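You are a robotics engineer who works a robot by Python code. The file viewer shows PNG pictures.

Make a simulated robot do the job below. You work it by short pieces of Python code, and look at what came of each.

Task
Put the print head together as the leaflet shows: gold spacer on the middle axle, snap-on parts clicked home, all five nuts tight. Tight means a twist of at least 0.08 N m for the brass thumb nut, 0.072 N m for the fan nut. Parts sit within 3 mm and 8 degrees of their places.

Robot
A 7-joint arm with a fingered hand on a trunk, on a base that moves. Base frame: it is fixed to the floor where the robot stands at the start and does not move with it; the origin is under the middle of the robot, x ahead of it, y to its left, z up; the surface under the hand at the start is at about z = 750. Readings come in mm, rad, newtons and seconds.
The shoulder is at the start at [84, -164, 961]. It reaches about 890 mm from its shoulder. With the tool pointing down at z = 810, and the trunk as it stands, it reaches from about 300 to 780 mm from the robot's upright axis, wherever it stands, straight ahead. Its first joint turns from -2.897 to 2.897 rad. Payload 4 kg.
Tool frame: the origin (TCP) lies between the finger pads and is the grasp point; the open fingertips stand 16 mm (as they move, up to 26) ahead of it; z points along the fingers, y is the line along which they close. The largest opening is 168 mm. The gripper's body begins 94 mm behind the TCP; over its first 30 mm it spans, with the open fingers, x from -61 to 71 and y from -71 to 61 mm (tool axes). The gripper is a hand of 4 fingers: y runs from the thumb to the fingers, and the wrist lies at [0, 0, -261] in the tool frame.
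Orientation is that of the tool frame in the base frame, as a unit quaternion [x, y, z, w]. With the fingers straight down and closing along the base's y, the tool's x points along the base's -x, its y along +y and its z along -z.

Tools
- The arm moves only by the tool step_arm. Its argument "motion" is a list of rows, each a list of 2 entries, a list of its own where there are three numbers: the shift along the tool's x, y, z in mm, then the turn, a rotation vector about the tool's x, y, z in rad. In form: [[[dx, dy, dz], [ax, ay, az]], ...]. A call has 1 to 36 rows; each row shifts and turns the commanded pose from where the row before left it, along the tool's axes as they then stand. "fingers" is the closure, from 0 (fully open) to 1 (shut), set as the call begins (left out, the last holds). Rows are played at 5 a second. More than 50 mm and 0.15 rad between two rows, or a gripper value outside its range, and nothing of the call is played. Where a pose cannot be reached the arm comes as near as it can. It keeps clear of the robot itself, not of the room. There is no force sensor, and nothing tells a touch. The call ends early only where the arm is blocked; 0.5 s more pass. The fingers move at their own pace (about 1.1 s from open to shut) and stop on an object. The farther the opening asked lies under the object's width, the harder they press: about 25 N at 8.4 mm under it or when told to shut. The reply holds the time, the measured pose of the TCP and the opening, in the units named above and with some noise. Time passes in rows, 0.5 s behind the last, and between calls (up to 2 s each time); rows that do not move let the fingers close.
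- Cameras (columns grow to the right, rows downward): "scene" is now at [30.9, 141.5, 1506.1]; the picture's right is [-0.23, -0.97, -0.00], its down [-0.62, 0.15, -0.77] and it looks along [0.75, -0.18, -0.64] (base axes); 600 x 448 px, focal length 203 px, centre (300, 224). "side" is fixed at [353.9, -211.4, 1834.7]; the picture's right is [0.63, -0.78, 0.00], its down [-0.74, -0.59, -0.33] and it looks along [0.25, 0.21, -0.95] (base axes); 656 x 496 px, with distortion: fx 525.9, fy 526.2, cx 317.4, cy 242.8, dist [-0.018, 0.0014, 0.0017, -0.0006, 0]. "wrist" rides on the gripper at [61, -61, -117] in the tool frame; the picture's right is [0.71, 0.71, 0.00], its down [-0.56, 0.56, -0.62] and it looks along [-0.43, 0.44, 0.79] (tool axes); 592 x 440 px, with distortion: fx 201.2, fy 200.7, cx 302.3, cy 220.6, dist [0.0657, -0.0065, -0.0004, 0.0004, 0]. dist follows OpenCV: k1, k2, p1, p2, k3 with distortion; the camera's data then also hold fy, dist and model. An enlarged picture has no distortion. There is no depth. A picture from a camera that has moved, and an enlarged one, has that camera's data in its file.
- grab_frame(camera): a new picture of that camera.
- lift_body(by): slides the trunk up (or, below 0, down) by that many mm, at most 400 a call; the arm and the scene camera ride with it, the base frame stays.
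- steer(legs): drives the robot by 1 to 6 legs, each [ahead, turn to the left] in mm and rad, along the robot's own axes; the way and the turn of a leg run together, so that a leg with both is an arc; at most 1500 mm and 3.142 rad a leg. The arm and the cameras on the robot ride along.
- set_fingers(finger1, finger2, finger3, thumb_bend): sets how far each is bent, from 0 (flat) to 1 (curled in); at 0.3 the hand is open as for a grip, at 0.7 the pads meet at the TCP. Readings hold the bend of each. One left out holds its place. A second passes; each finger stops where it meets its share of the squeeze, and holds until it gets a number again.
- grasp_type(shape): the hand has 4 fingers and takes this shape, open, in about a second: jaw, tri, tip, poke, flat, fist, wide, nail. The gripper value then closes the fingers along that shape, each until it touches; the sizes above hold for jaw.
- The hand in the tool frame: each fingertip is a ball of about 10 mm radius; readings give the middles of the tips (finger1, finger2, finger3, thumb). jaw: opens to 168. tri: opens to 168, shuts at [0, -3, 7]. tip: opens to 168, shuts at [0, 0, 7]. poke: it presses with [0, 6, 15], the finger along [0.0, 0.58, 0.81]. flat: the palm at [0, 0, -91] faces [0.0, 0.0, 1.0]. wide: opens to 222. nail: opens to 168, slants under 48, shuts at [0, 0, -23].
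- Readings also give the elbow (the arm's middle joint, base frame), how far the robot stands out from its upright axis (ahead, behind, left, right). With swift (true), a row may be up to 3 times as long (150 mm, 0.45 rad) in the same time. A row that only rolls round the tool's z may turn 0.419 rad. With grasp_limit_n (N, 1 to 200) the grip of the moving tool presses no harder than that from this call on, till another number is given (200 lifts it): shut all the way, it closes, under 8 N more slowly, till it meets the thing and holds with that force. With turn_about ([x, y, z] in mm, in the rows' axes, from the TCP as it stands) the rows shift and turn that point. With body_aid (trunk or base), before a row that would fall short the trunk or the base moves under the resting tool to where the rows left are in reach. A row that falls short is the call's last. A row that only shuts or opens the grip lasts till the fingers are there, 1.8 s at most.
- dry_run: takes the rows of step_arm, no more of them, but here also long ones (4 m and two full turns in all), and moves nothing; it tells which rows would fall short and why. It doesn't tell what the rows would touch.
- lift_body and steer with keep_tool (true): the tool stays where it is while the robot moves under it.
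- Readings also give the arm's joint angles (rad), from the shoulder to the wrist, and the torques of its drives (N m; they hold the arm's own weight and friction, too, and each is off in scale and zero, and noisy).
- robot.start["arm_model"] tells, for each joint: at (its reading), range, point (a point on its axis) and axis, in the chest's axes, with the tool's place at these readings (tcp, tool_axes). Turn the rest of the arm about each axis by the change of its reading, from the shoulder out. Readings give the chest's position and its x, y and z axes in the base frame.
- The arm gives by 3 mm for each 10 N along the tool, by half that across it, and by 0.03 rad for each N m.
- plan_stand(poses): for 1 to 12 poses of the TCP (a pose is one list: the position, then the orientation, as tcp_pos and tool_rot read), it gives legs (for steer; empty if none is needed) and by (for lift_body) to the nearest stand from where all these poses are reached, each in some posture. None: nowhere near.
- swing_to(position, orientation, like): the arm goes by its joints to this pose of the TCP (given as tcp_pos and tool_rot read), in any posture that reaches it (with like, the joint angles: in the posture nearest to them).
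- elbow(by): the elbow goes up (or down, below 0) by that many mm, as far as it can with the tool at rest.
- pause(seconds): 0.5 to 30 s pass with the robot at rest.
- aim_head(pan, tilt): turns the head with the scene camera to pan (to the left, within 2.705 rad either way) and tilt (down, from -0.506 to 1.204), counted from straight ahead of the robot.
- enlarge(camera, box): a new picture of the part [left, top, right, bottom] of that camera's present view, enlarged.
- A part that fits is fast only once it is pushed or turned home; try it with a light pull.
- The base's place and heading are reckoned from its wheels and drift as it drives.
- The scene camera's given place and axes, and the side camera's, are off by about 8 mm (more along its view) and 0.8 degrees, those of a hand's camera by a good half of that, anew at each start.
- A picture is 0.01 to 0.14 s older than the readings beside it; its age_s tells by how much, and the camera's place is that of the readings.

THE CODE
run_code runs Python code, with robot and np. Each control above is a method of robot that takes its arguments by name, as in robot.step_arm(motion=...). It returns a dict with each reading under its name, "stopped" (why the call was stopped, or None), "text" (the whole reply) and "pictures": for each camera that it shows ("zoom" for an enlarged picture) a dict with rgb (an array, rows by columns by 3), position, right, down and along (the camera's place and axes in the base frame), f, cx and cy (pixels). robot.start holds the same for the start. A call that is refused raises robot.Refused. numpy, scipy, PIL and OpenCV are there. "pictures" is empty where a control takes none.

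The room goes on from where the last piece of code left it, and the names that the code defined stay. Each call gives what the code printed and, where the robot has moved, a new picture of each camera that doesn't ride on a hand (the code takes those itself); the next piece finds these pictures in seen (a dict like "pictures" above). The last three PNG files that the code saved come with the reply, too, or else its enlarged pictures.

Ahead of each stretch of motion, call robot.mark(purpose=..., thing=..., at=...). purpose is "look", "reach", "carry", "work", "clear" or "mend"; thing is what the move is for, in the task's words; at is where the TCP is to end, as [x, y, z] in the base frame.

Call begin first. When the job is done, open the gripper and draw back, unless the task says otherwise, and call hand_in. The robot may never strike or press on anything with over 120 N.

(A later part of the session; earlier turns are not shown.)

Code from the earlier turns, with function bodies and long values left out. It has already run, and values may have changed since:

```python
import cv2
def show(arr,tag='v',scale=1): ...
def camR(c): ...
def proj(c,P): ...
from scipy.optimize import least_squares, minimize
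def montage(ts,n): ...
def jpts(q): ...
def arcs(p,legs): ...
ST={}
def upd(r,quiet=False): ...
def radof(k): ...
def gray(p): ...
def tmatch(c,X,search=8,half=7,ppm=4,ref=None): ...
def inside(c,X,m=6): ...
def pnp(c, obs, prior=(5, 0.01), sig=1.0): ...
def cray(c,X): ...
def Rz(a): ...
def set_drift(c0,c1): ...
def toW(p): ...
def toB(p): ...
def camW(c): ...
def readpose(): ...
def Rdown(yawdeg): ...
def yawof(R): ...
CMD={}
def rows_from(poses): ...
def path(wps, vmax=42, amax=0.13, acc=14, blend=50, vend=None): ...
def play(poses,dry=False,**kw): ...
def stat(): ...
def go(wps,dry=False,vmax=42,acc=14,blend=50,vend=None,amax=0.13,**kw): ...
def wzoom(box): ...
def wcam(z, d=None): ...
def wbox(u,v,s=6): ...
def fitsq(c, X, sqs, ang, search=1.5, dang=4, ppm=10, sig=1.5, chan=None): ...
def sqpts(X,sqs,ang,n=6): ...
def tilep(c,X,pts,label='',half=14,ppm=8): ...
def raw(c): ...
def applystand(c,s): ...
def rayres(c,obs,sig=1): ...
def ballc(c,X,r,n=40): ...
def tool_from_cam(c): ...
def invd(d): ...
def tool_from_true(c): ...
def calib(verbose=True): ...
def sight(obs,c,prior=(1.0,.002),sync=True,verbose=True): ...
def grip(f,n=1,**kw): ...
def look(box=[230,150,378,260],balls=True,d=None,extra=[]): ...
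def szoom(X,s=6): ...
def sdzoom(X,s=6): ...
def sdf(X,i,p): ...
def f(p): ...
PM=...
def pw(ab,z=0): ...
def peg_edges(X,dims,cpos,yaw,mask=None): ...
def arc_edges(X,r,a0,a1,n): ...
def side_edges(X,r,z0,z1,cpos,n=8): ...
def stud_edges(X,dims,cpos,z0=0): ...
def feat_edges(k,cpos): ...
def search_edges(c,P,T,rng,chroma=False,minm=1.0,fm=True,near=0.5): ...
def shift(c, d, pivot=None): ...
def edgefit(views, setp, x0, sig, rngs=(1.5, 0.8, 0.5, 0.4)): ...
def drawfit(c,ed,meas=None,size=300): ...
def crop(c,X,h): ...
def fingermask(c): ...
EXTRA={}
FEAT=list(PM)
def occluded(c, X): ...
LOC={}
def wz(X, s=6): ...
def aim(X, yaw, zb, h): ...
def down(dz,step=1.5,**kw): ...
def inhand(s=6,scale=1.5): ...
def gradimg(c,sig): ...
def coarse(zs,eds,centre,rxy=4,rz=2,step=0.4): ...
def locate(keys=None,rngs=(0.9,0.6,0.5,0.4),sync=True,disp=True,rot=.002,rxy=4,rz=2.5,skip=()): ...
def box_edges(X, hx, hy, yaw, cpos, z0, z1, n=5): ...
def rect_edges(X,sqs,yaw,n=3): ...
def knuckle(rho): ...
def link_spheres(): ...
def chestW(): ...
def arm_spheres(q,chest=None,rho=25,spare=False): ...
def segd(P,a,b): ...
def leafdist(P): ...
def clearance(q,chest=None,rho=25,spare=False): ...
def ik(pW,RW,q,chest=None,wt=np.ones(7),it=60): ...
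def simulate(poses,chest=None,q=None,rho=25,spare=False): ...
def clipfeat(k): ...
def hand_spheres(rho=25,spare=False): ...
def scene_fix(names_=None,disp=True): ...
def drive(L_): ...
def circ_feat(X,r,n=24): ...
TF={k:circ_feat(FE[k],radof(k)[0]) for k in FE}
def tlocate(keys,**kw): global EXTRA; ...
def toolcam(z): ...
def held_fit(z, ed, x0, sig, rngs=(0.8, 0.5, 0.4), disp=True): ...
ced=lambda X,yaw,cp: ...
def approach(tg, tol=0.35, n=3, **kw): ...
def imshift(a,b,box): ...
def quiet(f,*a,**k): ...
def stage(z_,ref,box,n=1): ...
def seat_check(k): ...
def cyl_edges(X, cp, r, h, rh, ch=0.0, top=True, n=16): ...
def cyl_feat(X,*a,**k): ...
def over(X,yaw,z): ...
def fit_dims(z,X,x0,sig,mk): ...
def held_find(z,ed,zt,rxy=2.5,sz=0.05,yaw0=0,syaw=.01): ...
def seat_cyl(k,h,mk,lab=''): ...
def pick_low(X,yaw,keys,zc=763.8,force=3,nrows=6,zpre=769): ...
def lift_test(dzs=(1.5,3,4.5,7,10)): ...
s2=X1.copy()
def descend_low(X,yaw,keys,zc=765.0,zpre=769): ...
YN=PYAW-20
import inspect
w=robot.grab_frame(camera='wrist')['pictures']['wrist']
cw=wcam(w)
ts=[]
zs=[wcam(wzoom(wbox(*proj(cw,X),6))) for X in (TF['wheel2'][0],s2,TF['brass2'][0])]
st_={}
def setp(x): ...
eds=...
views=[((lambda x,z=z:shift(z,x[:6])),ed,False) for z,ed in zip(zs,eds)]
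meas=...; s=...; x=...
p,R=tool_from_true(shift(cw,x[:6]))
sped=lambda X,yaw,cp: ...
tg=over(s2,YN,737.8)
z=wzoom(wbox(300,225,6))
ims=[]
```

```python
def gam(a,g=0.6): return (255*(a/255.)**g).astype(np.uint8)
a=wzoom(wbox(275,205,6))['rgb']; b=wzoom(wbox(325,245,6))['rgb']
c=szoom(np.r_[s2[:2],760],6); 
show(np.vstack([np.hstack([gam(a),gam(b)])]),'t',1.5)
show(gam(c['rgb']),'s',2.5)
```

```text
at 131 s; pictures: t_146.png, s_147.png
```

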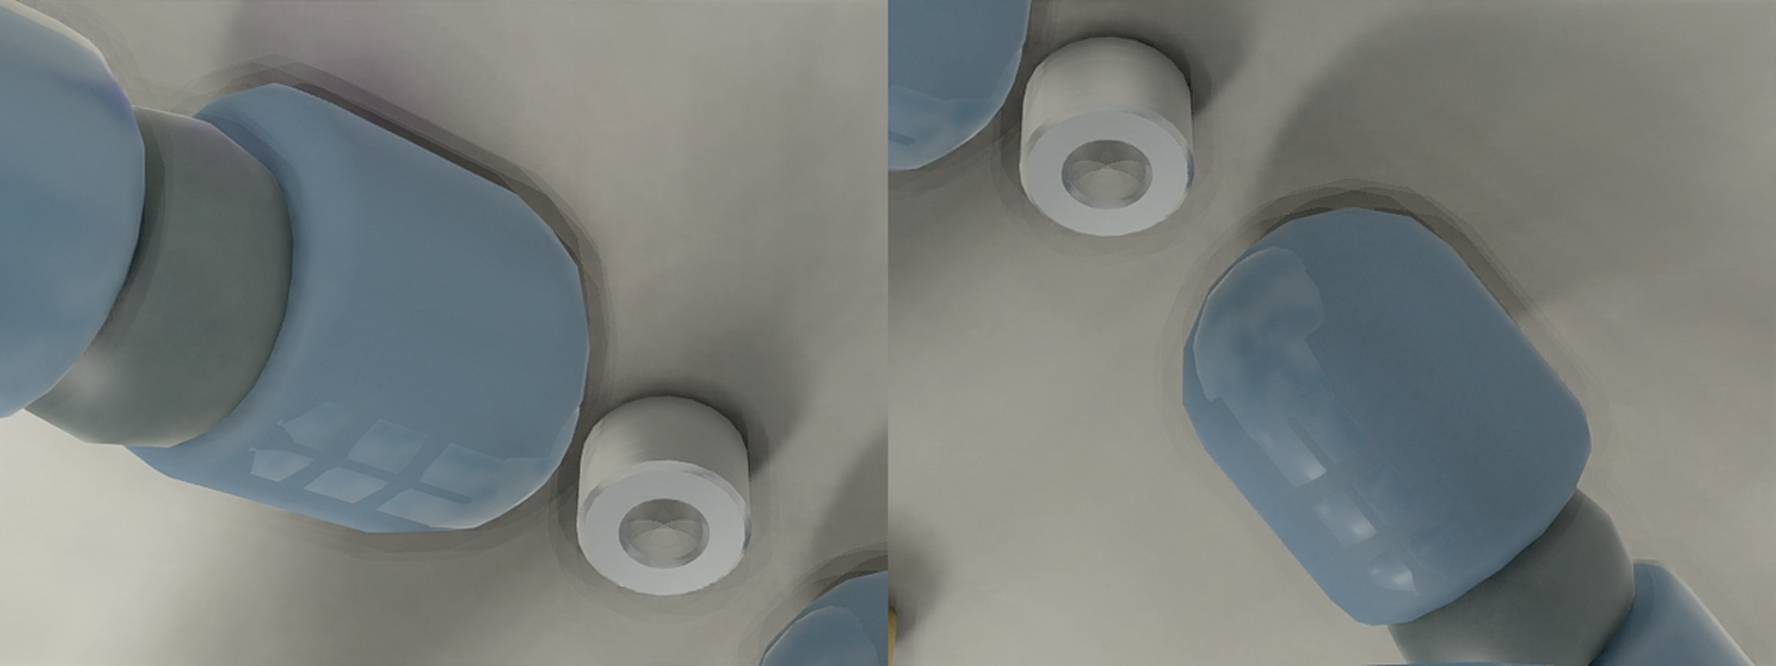

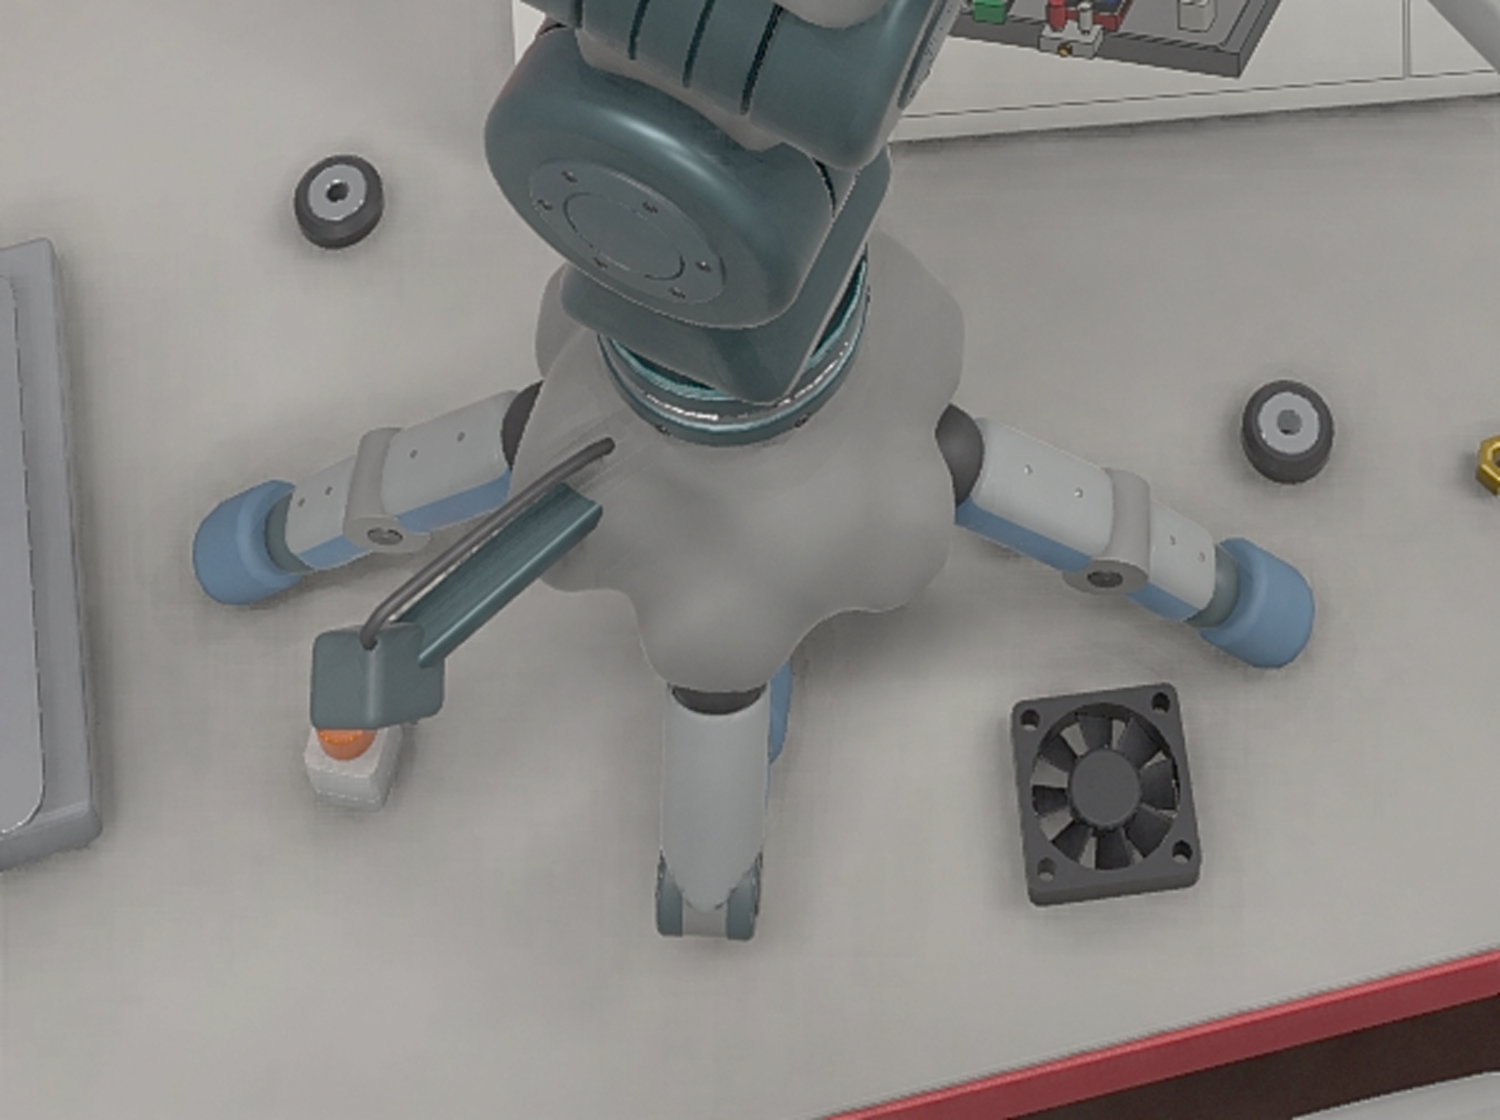

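```python
ref=wzoom(wbox(300,225,6))
down(3,grasp_limit_n=5); print(ST['fingertips'],ST['bend'],readpose()[0])
z=wzoom(wbox(300,225,6)); ims=[]
for zt in (-19,-21):
    t,yw,im=held_find(z,sped,zt,rxy=5); ims.append(im)
show(np.hstack([ref['rgb'],z['rgb']]),'h',1.5)
```

```text
t 132.1 read-cmd [0.78 1.1  5.64] [-0.09 -0.48 -0.41] cmd [546.48  81.46 734.8 ] -34.1 w 24.2 tips [0.1, 22.3, -24.1] [0.1, -20.8, -23.3] 
 q [0.712, -1.641, 0.698, 2.281, 0.005, 0.159, 1.203] tau [0.03, 1.04, -5.72, -0.51, 0.65, -0.04, 0.08] chest z 1100.3
[[127.4, -0.1, -15.8], [0.1, 22.3, -24.1], [-126.8, -0.1, -15.7], [0.1, -20.8, -23.3]] [0.0, 0.72, 0.0, 0.48] [547.26  82.55 740.44]
held (tool frame) [ -0.86  -0.86 -19.  ] yaw 0.0 n 48 rms 0.68
held (tool frame) [  0.3   -1.93 -20.98] yaw 0.0 n 47 rms 0.98
at 132 s; pictures: scene, side, h_148.png
```

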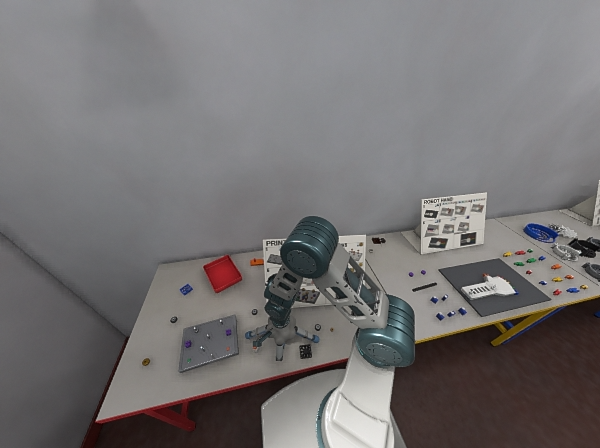

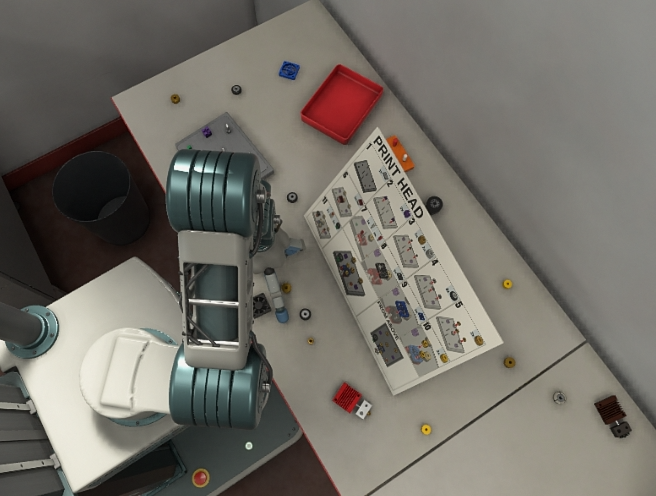

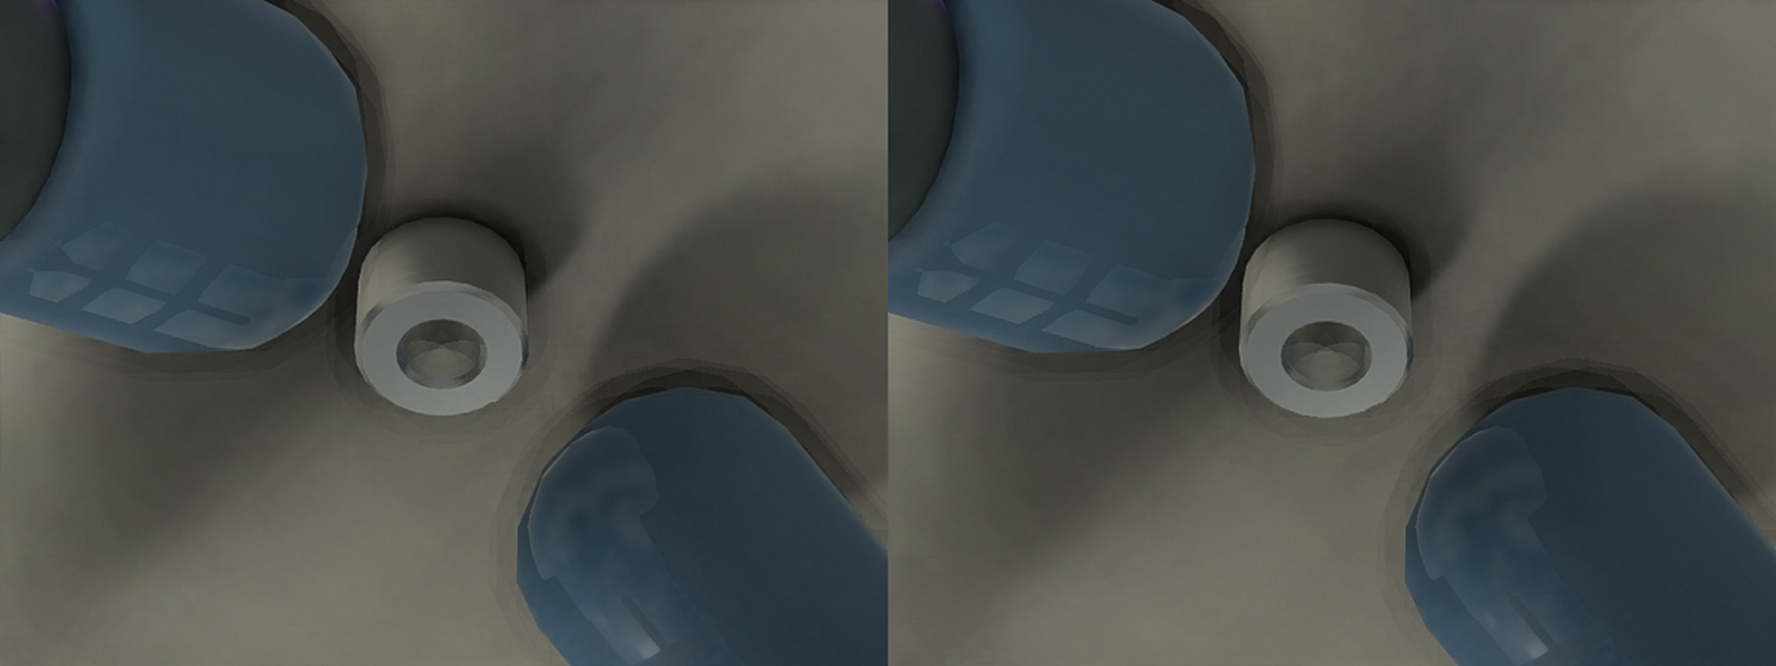

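```python
p=np.r_[CMD['p'][:2],738.6]
play([(p,CMD['R'])]*7,fingers=1.0,grasp_limit_n=5); stat(); print(ST['fingertips'],ST['bend'],readpose()[0])
z=wzoom(wbox(300,225,6)); show(np.hstack([ref['rgb'],z['rgb']]),'h',1.5)
```

```text
t 133.6 read-cmd [0.98 0.49 3.74] [-0.09 -0.22 -0.31] cmd [546.48  81.46 738.6 ] -34.1 w 5.5 tips [-0.5, 12.4, -23.6] [0.3, -11.2, -23.8] 
 q [0.712, -1.639, 0.693, 2.283, 0.005, 0.162, 1.201] tau [0.3, 0.6, -7.6, -0.61, 0.52, 0.07, 0.04] chest z 1100.2
[[127.7, 0.3, -15.5], [-0.5, 12.4, -23.6], [-125.5, 0.4, -14.9], [0.3, -11.2, -23.8]] [0.0, 0.76, 0.0, 0.56] [547.46  81.95 742.34]
at 134 s; pictures: scene, side, h_149.png
```

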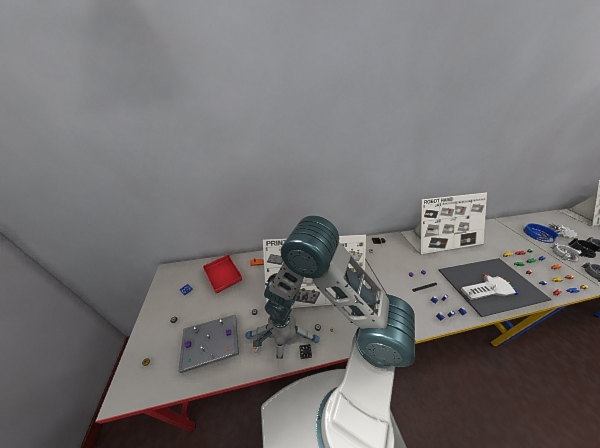

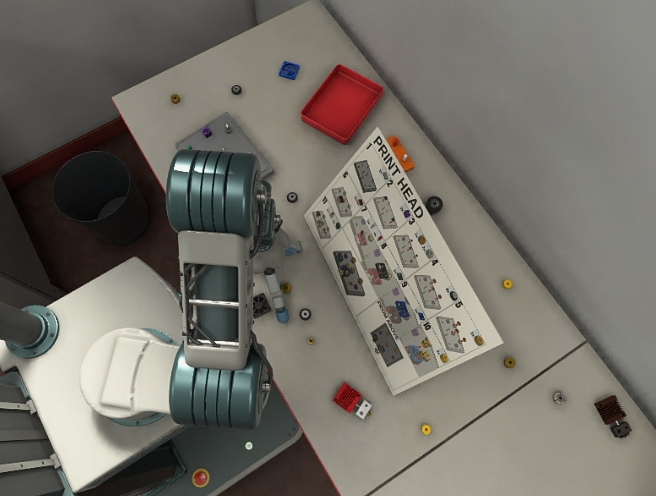

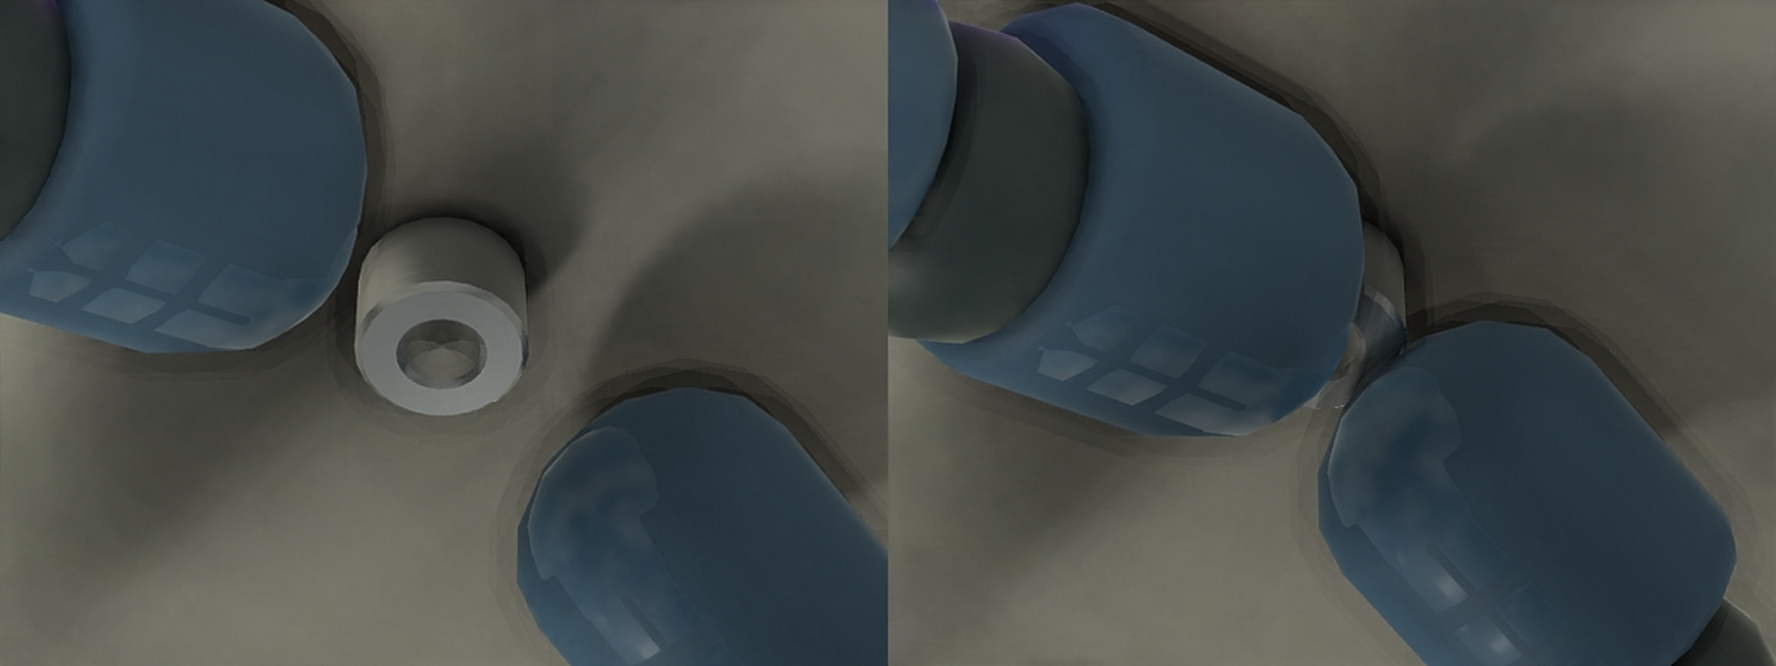

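```python
zf=wzoom(wbox(300,228,4)); tc=toolcam(zf)
im=zf['rgb'].astype(float); m=((im[...,2]-im[...,0])>14)
show(np.hstack([gam(zf['rgb']),np.dstack([m*255]*3)]),'m',1.6)
show(gam(robot.grab_frame(camera='wrist')['pictures']['wrist']['rgb']),'w',2.5)
```

```text
at 134 s; pictures: m_150.png, w_151.png
```

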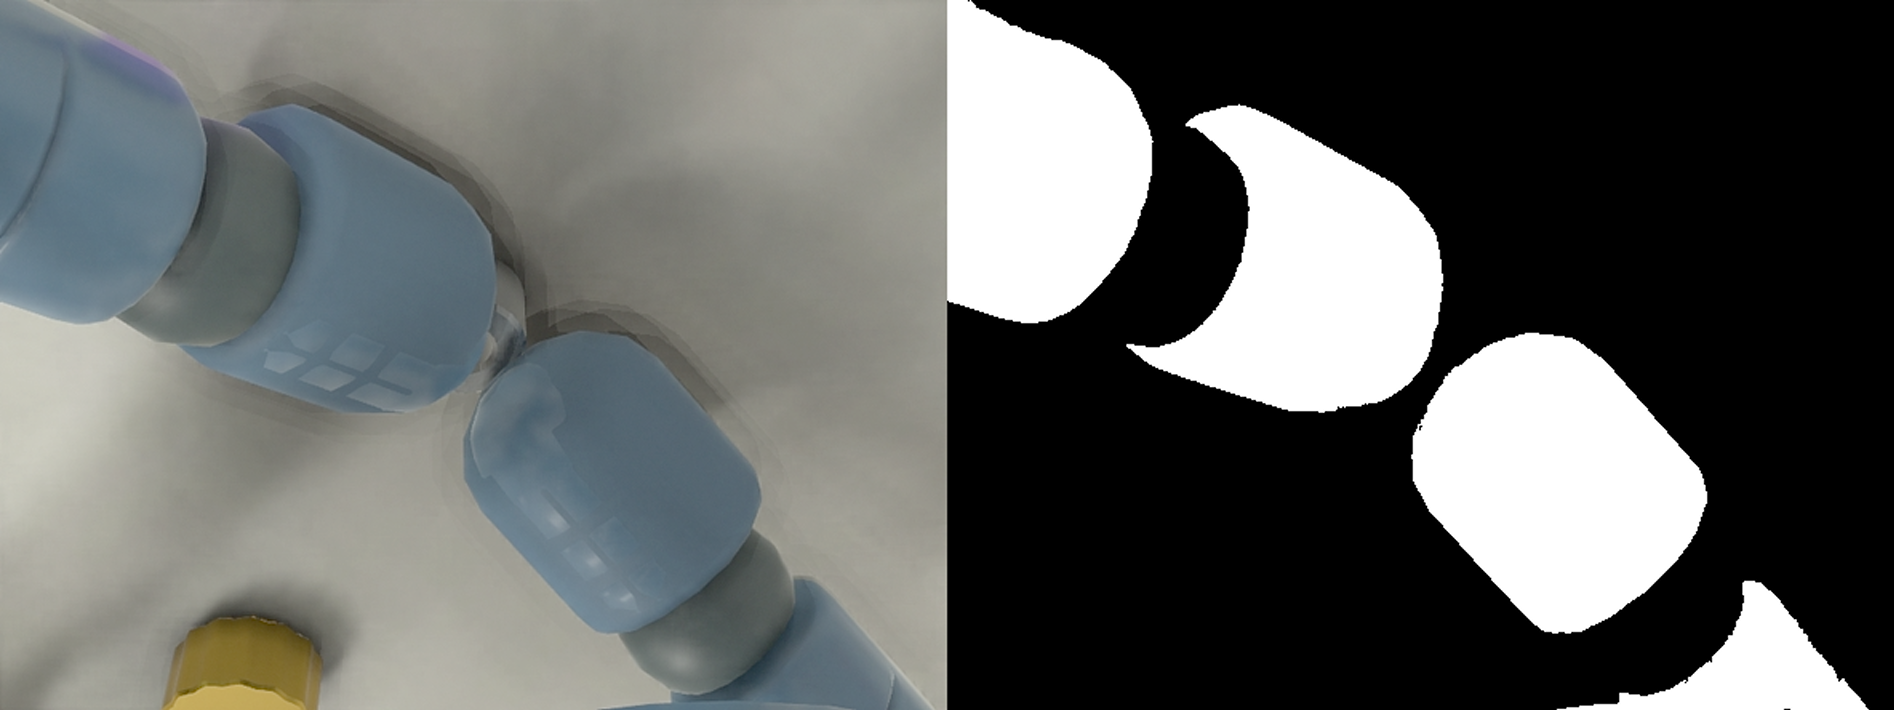

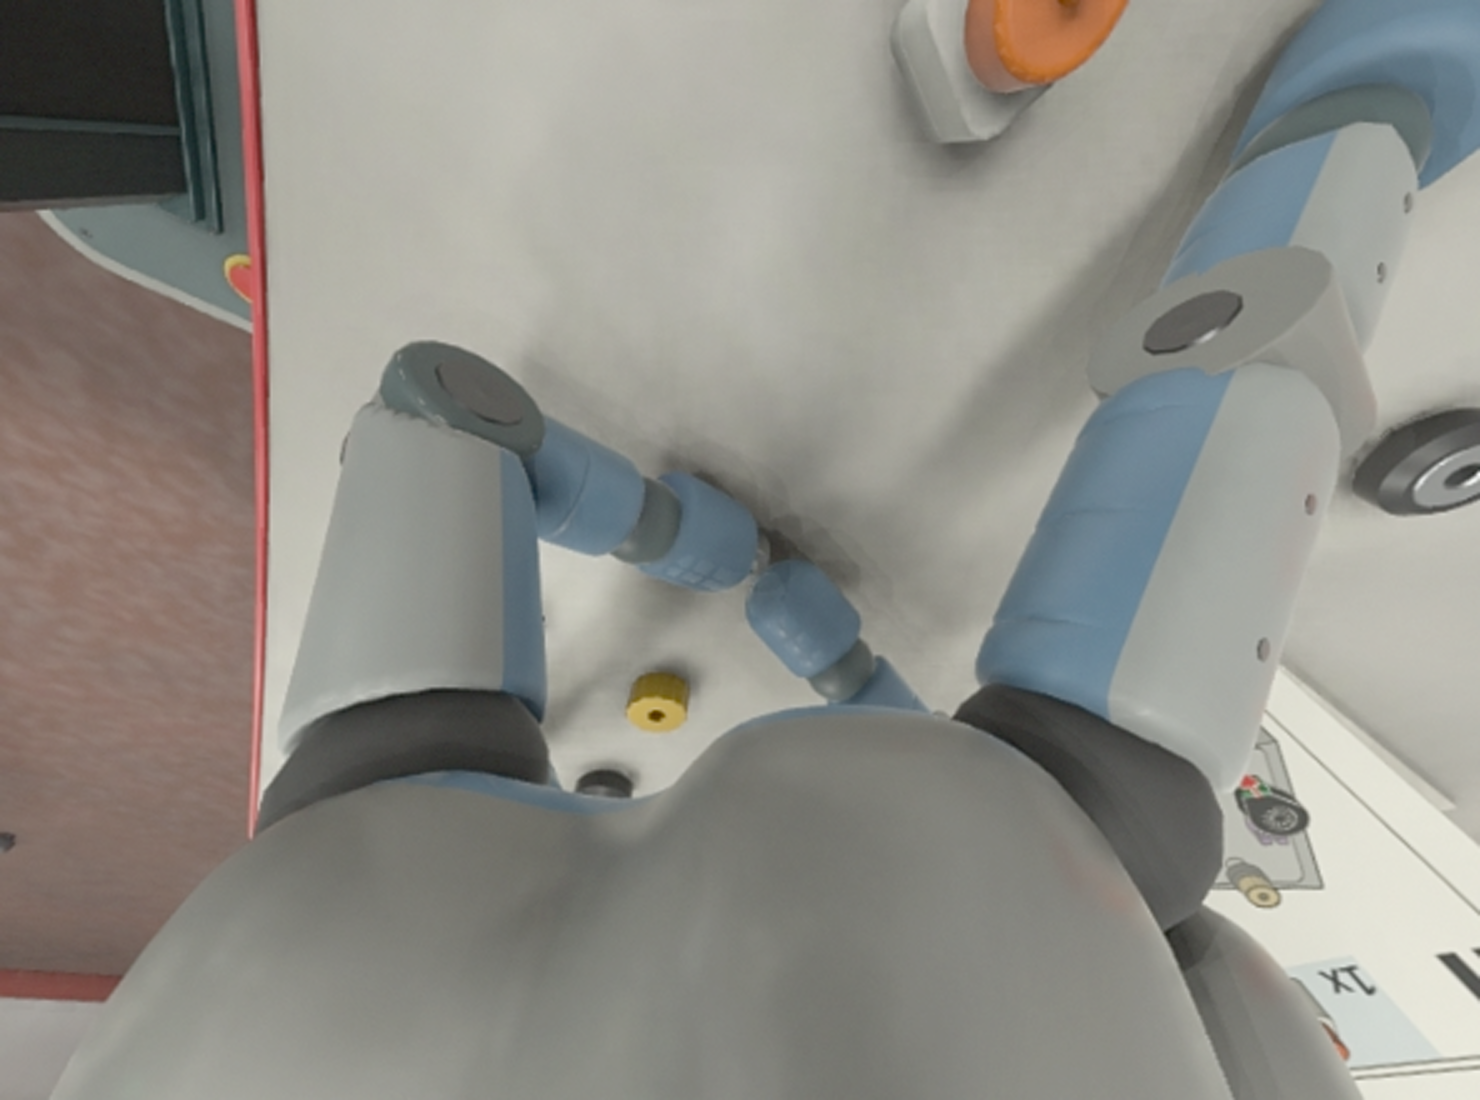

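```python
from scipy import ndimage
from scipy.spatial import ConvexHull
def tip_planes(z,seeds,thr=14):
    tc=toolcam(z); im=cv2.GaussianBlur(z['rgb'].astype(np.float32),(0,0),0.8); m=(im[...,2]-im[...,0])>thr
    lab,n=ndimage.label(cv2.morphologyEx(m.astype(np.uint8),cv2.MORPH_OPEN,np.ones((3,3)))); out=[]
    R0=Rdown(0); C=R0.T@tc['position']; Rc=R0.T@camR(tc)
    for (u,v) in seeds:
        mk=(lab==lab[v,u]); ys,xs=np.nonzero(mk); P=np.c_[(xs-tc['cx'])/tc['f'],(ys-tc['cy'])/tc['f']]; P=P[ConvexHull(P).vertices]
        N=[];H=[]
        for a in np.radians(np.arange(0,360,5)):
            d=np.array([np.cos(a),np.sin(a)]); h=(P@d).max()+0.5/tc['f']; n_=Rc@np.r_[d,-h]; n_/=np.linalg.norm(n_); N.append(n_); H.append(n_@C)
        out.append((np.array(N),np.array(H)))
    return out
PLN=tip_planes(zf,[(230,160),(380,300)]); tips=[np.array(ST['fingertips'][3]),np.array(ST['fingertips'][1])]
def supp(n,x,sg):
    # x: slant, end offset (ahead of the reading), volar offset, ax, at, rc, L, rc_back
    sl=np.radians(x[0]); a=np.array([0,sg*np.sin(sl),np.cos(sl)]); v=np.array([0,sg*np.cos(sl),-np.sin(sl)])
    na,nv,nx=n@a,n@v,n[:,0]
    f=(x[1]-x[5])*na+x[2]*nv+np.hypot((x[3]-x[5])*nx,(x[4]-x[5])*nv)+x[5]
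    b=(x[1]-x[6]+x[7])*na+x[2]*nv+np.hypot((x[3]-x[7])*nx,(x[4]-x[7])*nv)+x[7]
    return np.maximum(f,b),na
def res(x):
    o=[]
    for (N,H),t,sg in zip(PLN,tips,(1,-1)):
        h,na=supp(N,x,sg); o.append((h+N@(t+[x[8],x[9],0])-H)*(na>-0.45))
    return np.concatenate(o+[(x[8:10])/3])
s=least_squares(res,[70,10,0,12,11,8,28,3,0,0]); print(s.x.round(2),np.sqrt(np.mean(s.fun**2)), np.sqrt(np.diag(np.linalg.pinv(s.jac.T@s.jac))).round(2)*0.1)
x=s.x
for name,n in (('down',[0,0,1]),('in',[0,1,0]),('in-down45',[0,.707,.707]),('x',[1,0,0])): print(name,supp(np.array([n],float),x,1)[0])
```

```text
[67.26  9.09 -4.01 12.05 12.8  10.2  28.02  2.78 -0.15 -0.43] 0.1824718299704272 [0.   0.14 0.35 0.06 0.07 0.16 1.81 2.22 0.21 0.21]
down [15.86]
in [8.63]
in-down45 [11.67]
x [12.05]
at 134 s; pictures: none, as the robot has not moved
```

```python
robot.mark(purpose='mend',thing='second grey spacer',at=list(toB(np.r_[s2[:2],767])))
p0=CMD['p'].copy()
play([(np.r_[p0[:2],z_],CMD['R']) for z_ in (742,752,768,782,786)],fingers=0.8); stat()
r=upd(robot.grasp_type(shape='tip')); print(ST['fingertips'])
go([over(s2,YN,783)],fingers=0.83,grasp_limit_n=25,vmax=1,acc=1); print(ST['fingertips'])
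TF['spacer2']=cyl_feat(s2+[0,0,.3],6.5,8.3,3.4,0.5)
LOC['bias']=np.zeros(3)
p,R=tlocate(['spacer2','wheel2','fanA','fanB','fanC','fanD','brass2'],sync=False)
```

```text
t 135.0 read-cmd [ 1.27 -1.55 -1.07] [ 0.06 -0.27 -0.31] cmd [546.48  81.46 786.  ] -34.1 w 33.0 tips [-0.1, 26.4, -22.9] [-0.1, -26.2, -22.9] 
 q [0.717, -1.637, 0.515, 2.339, 0.005, 0.284, 1.194] tau [-0.78, 0.15, -9.56, -2.68, 0.0, 0.06, 0.08] chest z 1101.6
[[123.8, 0.0, -12.5], [-0.2, 88.8, 8.0], [-124.3, 0.6, -12.7], [0.0, -90.2, 8.1]]
t 138.9 read-cmd [ 1.97 -0.84 -1.56] [-0.09 -0.22 -0.31] cmd [546.48  81.46 783.  ] -34.1 w 27.6 tips [-0.1, 23.6, 7.2] [0.3, -23.3, 7.3] 
 q [0.714, -1.635, 0.527, 2.334, 0.005, 0.279, 1.196] tau [-0.26, 0.0, -10.11, -2.4, 0.01, 0.0, 0.03] chest z 1101.6
[[123.8, 0.2, -11.4], [-0.1, 23.6, 7.2], [-124.3, 0.6, -12.7], [0.3, -23.3, 7.3]]
sight [547.65  84.78 784.23] yaw -34.25 tilt [ 0.25 -0.21] | -cmd [1.17 3.32 1.23] -0.17 | -read [-0.8   4.16  2.8 ] 
   fix [-0.56  3.9   2.33 -0.13  0.01  0.14] sd [0.32 0.32 0.35] {'spacer2': 46, 'wheel2': 6, 'fanB': 0, 'fanC': 0, 'fanD': 0, 'brass2': 14} rms 0.88
at 139 s; pictures: scene, side, loc_152.png
```

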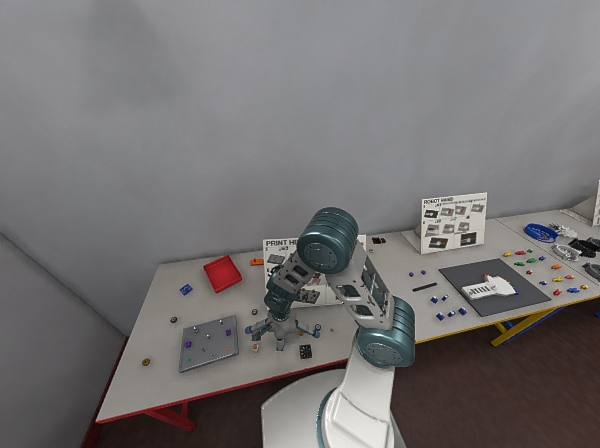

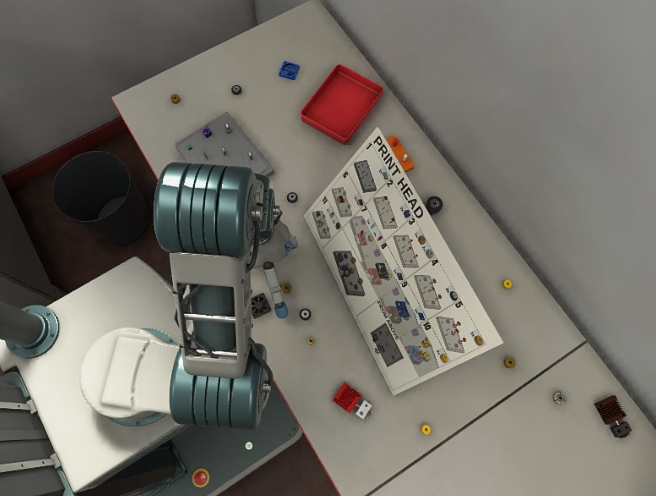

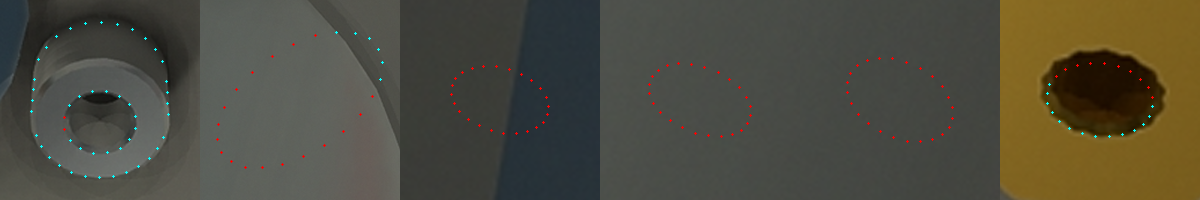

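```python
w=robot.grab_frame(camera='wrist')['pictures']['wrist']; cw=wcam(w); im=cv2.resize(gam(w['rgb'],.8),None,fx=2.5,fy=2.5,interpolation=cv2.INTER_CUBIC)
for k,(X,_) in {**TF,**EXTRA}.items():
    if inside(cw,X): 
        u,v=proj(cw,X)*2.5+.75; cv2.circle(im,(int(u),int(v)),3,(255,0,0),-1); cv2.putText(im,k,(int(u)+5,int(v)),0,.5,(255,0,0))
for k in PM:
    X=pw(PM[k],15)
    if inside(cw,X): 
        u,v=proj(cw,X)*2.5+.75; cv2.circle(im,(int(u),int(v)),3,(0,255,0),-1); cv2.putText(im,k,(int(u)+5,int(v)),0,.5,(0,255,0))
show(im,'w'); print(FEAT,PM)
```

```text
['axM', 'axL', 'axR', 'stA', 'stB', 'pegG', 'pegO'] {'axM': [0, 0], 'axL': [40, 45], 'axR': [40, -45], 'stA': [-39, 16], 'stB': [-71, -16], 'pegL': [-3, 68], 'pegR': [-3, -68], 'pegG': [-55, 62], 'pegO': [-57, -63]}
at 139 s; pictures: w_153.png
```

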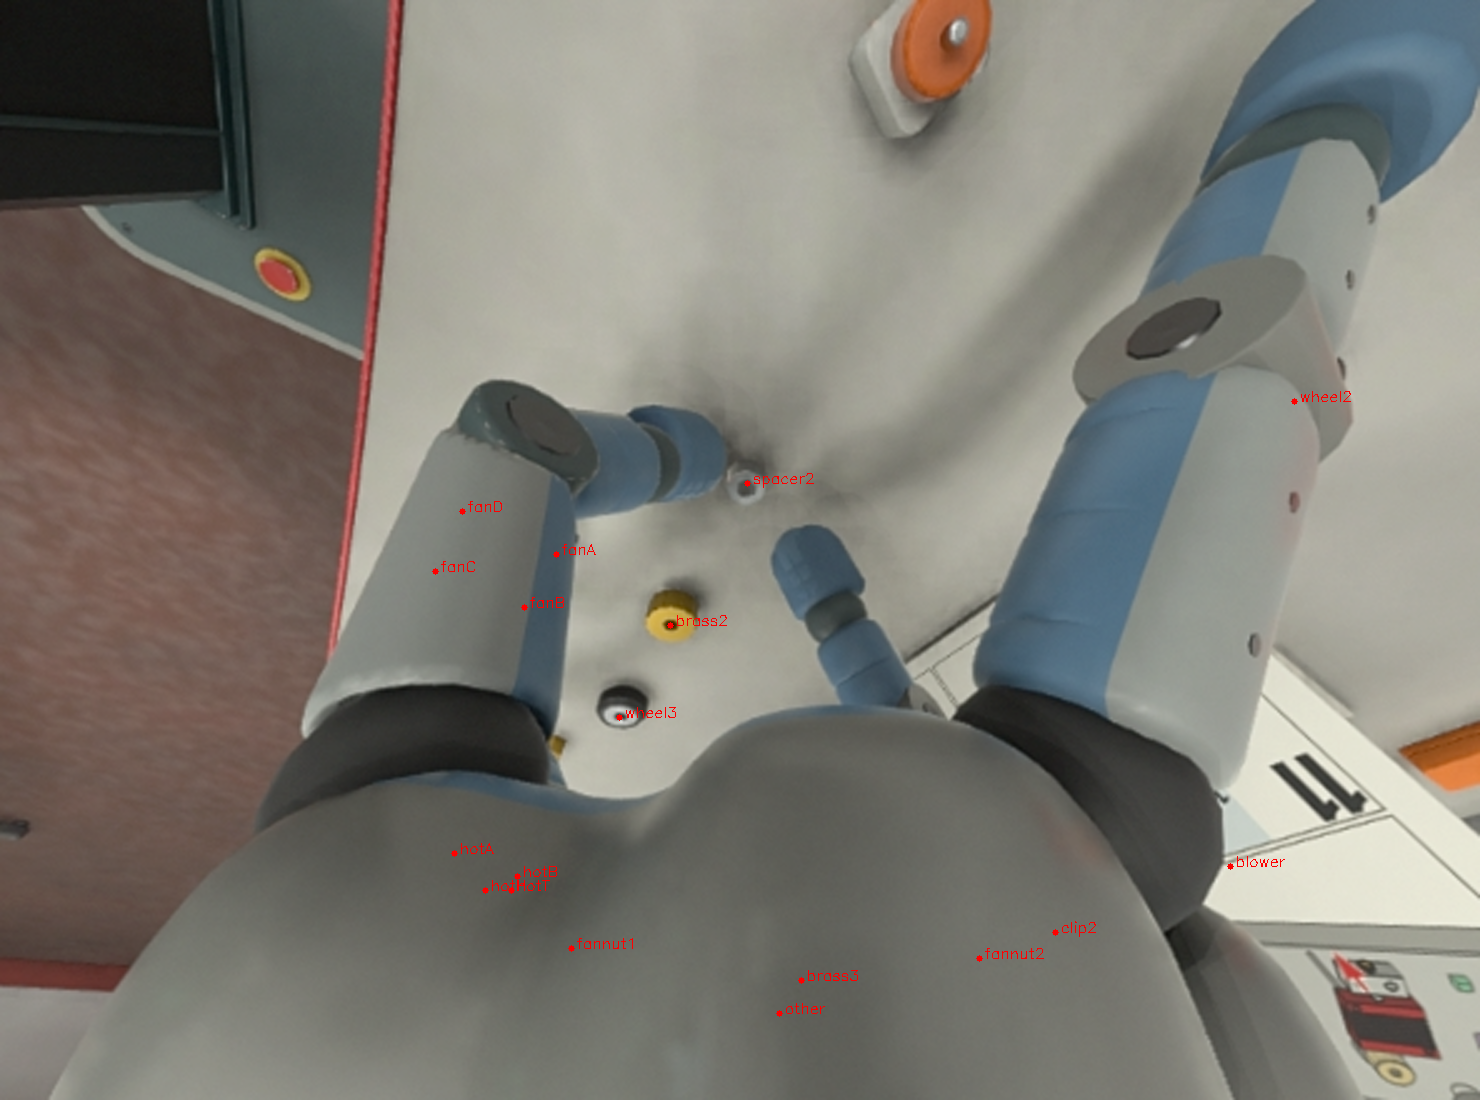

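```python
zf=wzoom(wbox(296,205,4)); show(gam(zf['rgb']),'z')
def tipfit(zf):
    global PLN,tips
    tc=toolcam(zf); tips=[np.array(ST['fingertips'][3]),np.array(ST['fingertips'][1])]
    seeds=[tuple(proj(tc,Rdown(0)@t).astype(int)) for t in tips]; PLN=tip_planes(zf,seeds)
    x0=np.array([67.26,9.09,-4.01,12.05,12.8,10.2,28.02,2.78,-0.15,-0.43])
    def f(y): x=x0.copy(); x[[0,8,9]]=y[:3]; x[1:3]+=y[3:5]; return np.r_[res(x),y[3:5]]
    s=least_squares(f,[35,0,0,0,0],loss='soft_l1',f_scale=.3); print(s.x.round(2),np.sqrt(np.mean(s.fun**2)))
    x=x0.copy(); x[[0,8,9]]=s.x[:3]; x[1:3]+=s.x[3:5]
    for name,n in (('down',[0,0,1]),('in',[0,1,0])): print(name,supp(np.array([n],float),x,1)[0])
tipfit(zf)
z=wzoom(wbox(298,196,6)); zt=readpose()[0][2]+0.7-757.1; t,_,im=held_find(z,sped,zt,rxy=5); show(im,'h')
p=readpose()[0]; print(p+Rdown(YN)@t)
```

```text
[29.51  0.98 -2.3  -2.04  1.98] 6.258936327663964
down [9.74]
in [9.15]
held (tool frame) [-2.43 -0.53 25.04] yaw 0.0 n 46 rms 0.64
[546.65  78.9  756.4 ]
at 139 s; pictures: z_154.png, h_155.png
```

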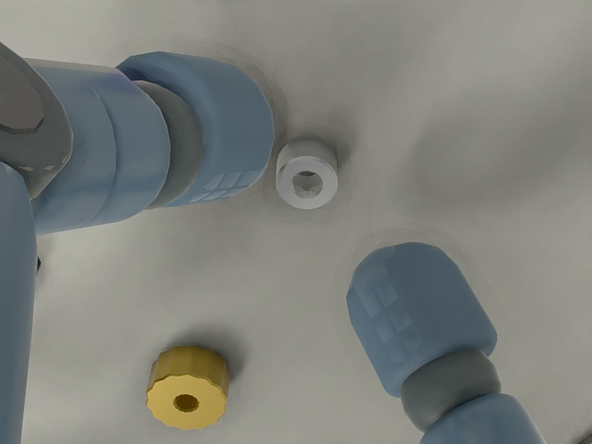

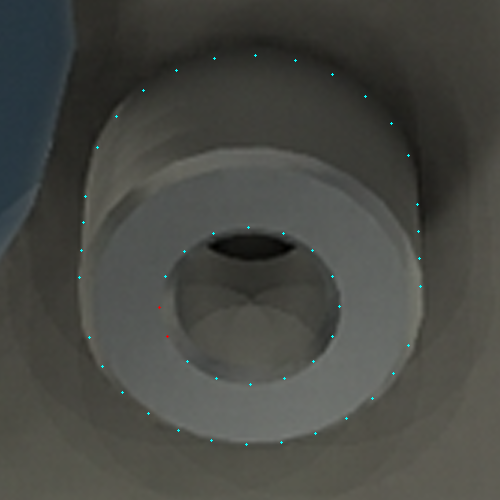

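```python
CMD['p']=np.r_[readpose()[0][:2],782.1]
s2=np.array([546.65,78.9,757.1]); tg=over(s2,YN,768.2)
go([(np.r_[tg[0][:2],775],YN),tg],vmax=6,acc=5,blend=4,vend=2.5)
def hf(ed,zt,uv=(300,205),rxy=3):
    z=wzoom(wbox(*uv,6)); t,yw,im=held_find(z,ed,zt,rxy=rxy); return z,t,im
print(readpose()[0]); z,t,im=hf(sped,11.1); show(np.hstack([gam(z['rgb']),im[:444]]),'h',1.3)
```

```text
t 140.0 read-cmd [-0.67  1.13 -0.07] [-0.09 -0.22 -0.31] cmd [546.93  78.59 768.2 ] -34.1 w 27.6 tips [-0.1, 23.6, 7.2] [0.3, -23.3, 7.3] 
 q [0.712, -1.635, 0.581, 2.332, 0.005, 0.229, 1.197] tau [-0.44, 0.04, -10.26, -2.02, -0.03, -0.07, 0.0] chest z 1101.6
[546.26  79.72 768.13]
held (tool frame) [-0.32  1.06 11.1 ] yaw 0.0 n 48 rms 0.74
at 140 s; pictures: scene, side, h_156.png
```

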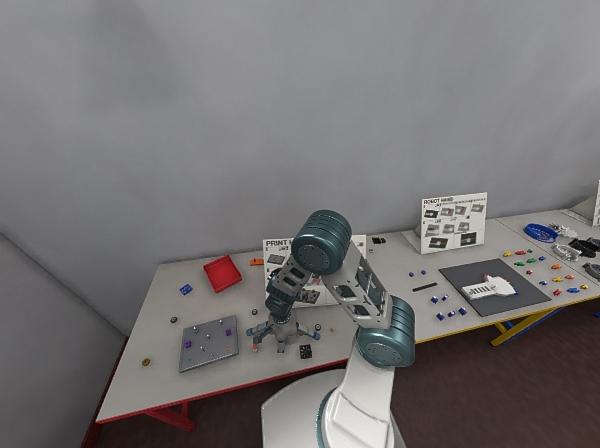

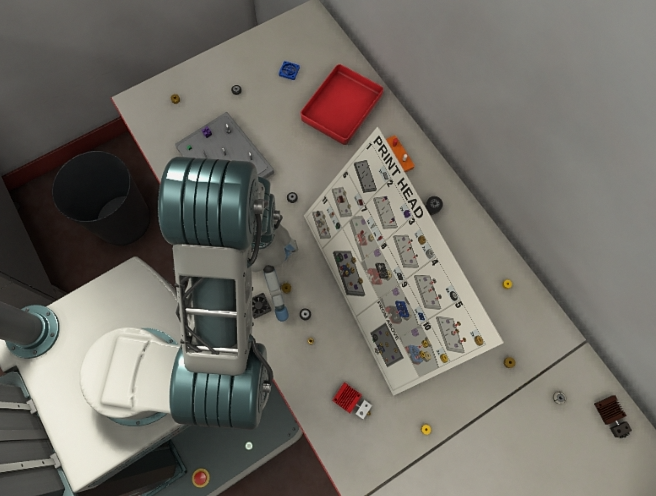

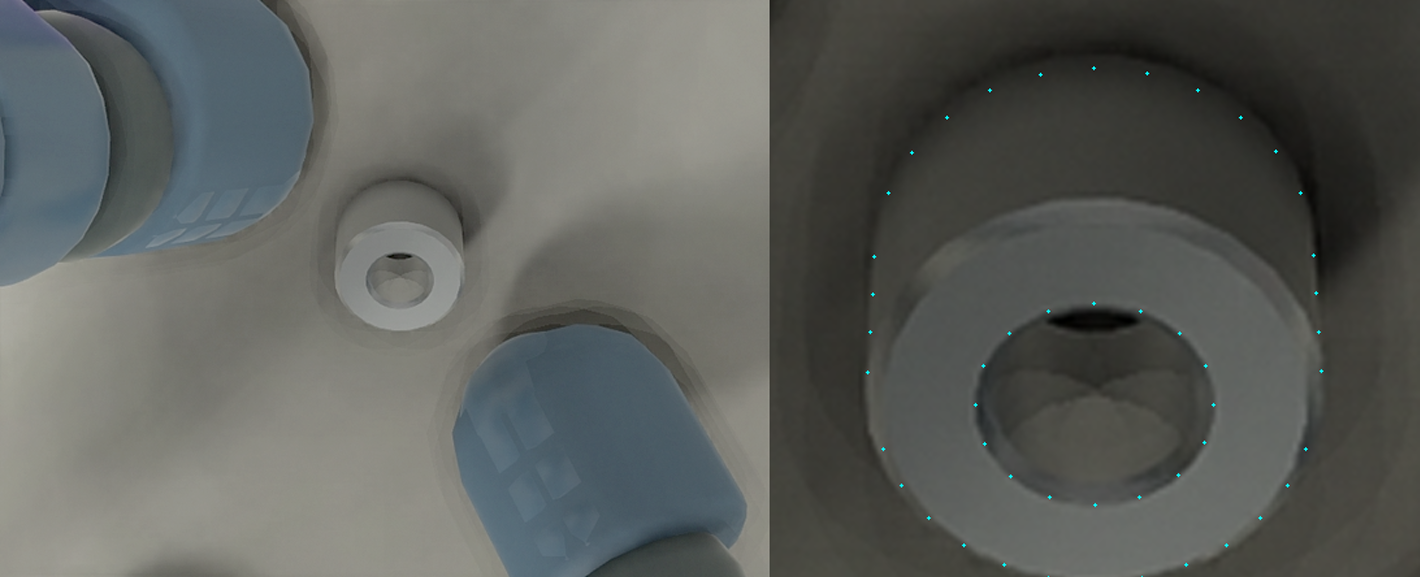

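```python
d=Rdown(YN)@np.array([-0.25,1.1,0]); p=CMD['p']+d
play([(np.r_[p[:2],767.4],CMD['R']),(np.r_[p[:2],766.6],CMD['R'])]+[(np.r_[p[:2],766.6],CMD['R'])]*5,fingers=1.0,grasp_limit_n=1); stat(); print(ST['fingertips'])
z2,t,im=hf(sped,9.5); show(np.hstack([gam(z2['rgb']),im[:444]]),'h',1.3); print(imshift(z,z2,(255,170,360,260)))
```

```text
t 141.6 read-cmd [-0.04  0.66  0.33] [-0.09 -0.22 -0.31] cmd [547.7   77.77 766.6 ] -34.1 w 9.9 tips [0.9, 15.0, 6.1] [0.3, -13.9, 6.4] 
 q [0.714, -1.628, 0.585, 2.328, 0.005, 0.225, 1.189] tau [-0.27, -0.17, -10.06, -1.91, -0.07, 0.02, 0.04] chest z 1101.6
[[122.2, 0.6, -11.1], [0.9, 15.0, 6.1], [-121.8, -0.1, -10.6], [0.3, -13.9, 6.4]]
held (tool frame) [ 0.83 -0.41  9.5 ] yaw 0.0 n 30 rms 0.76
(array([-2.42, -5.99], dtype=float32), 0.5623597502708435)
at 142 s; pictures: scene, side, h_157.png
```

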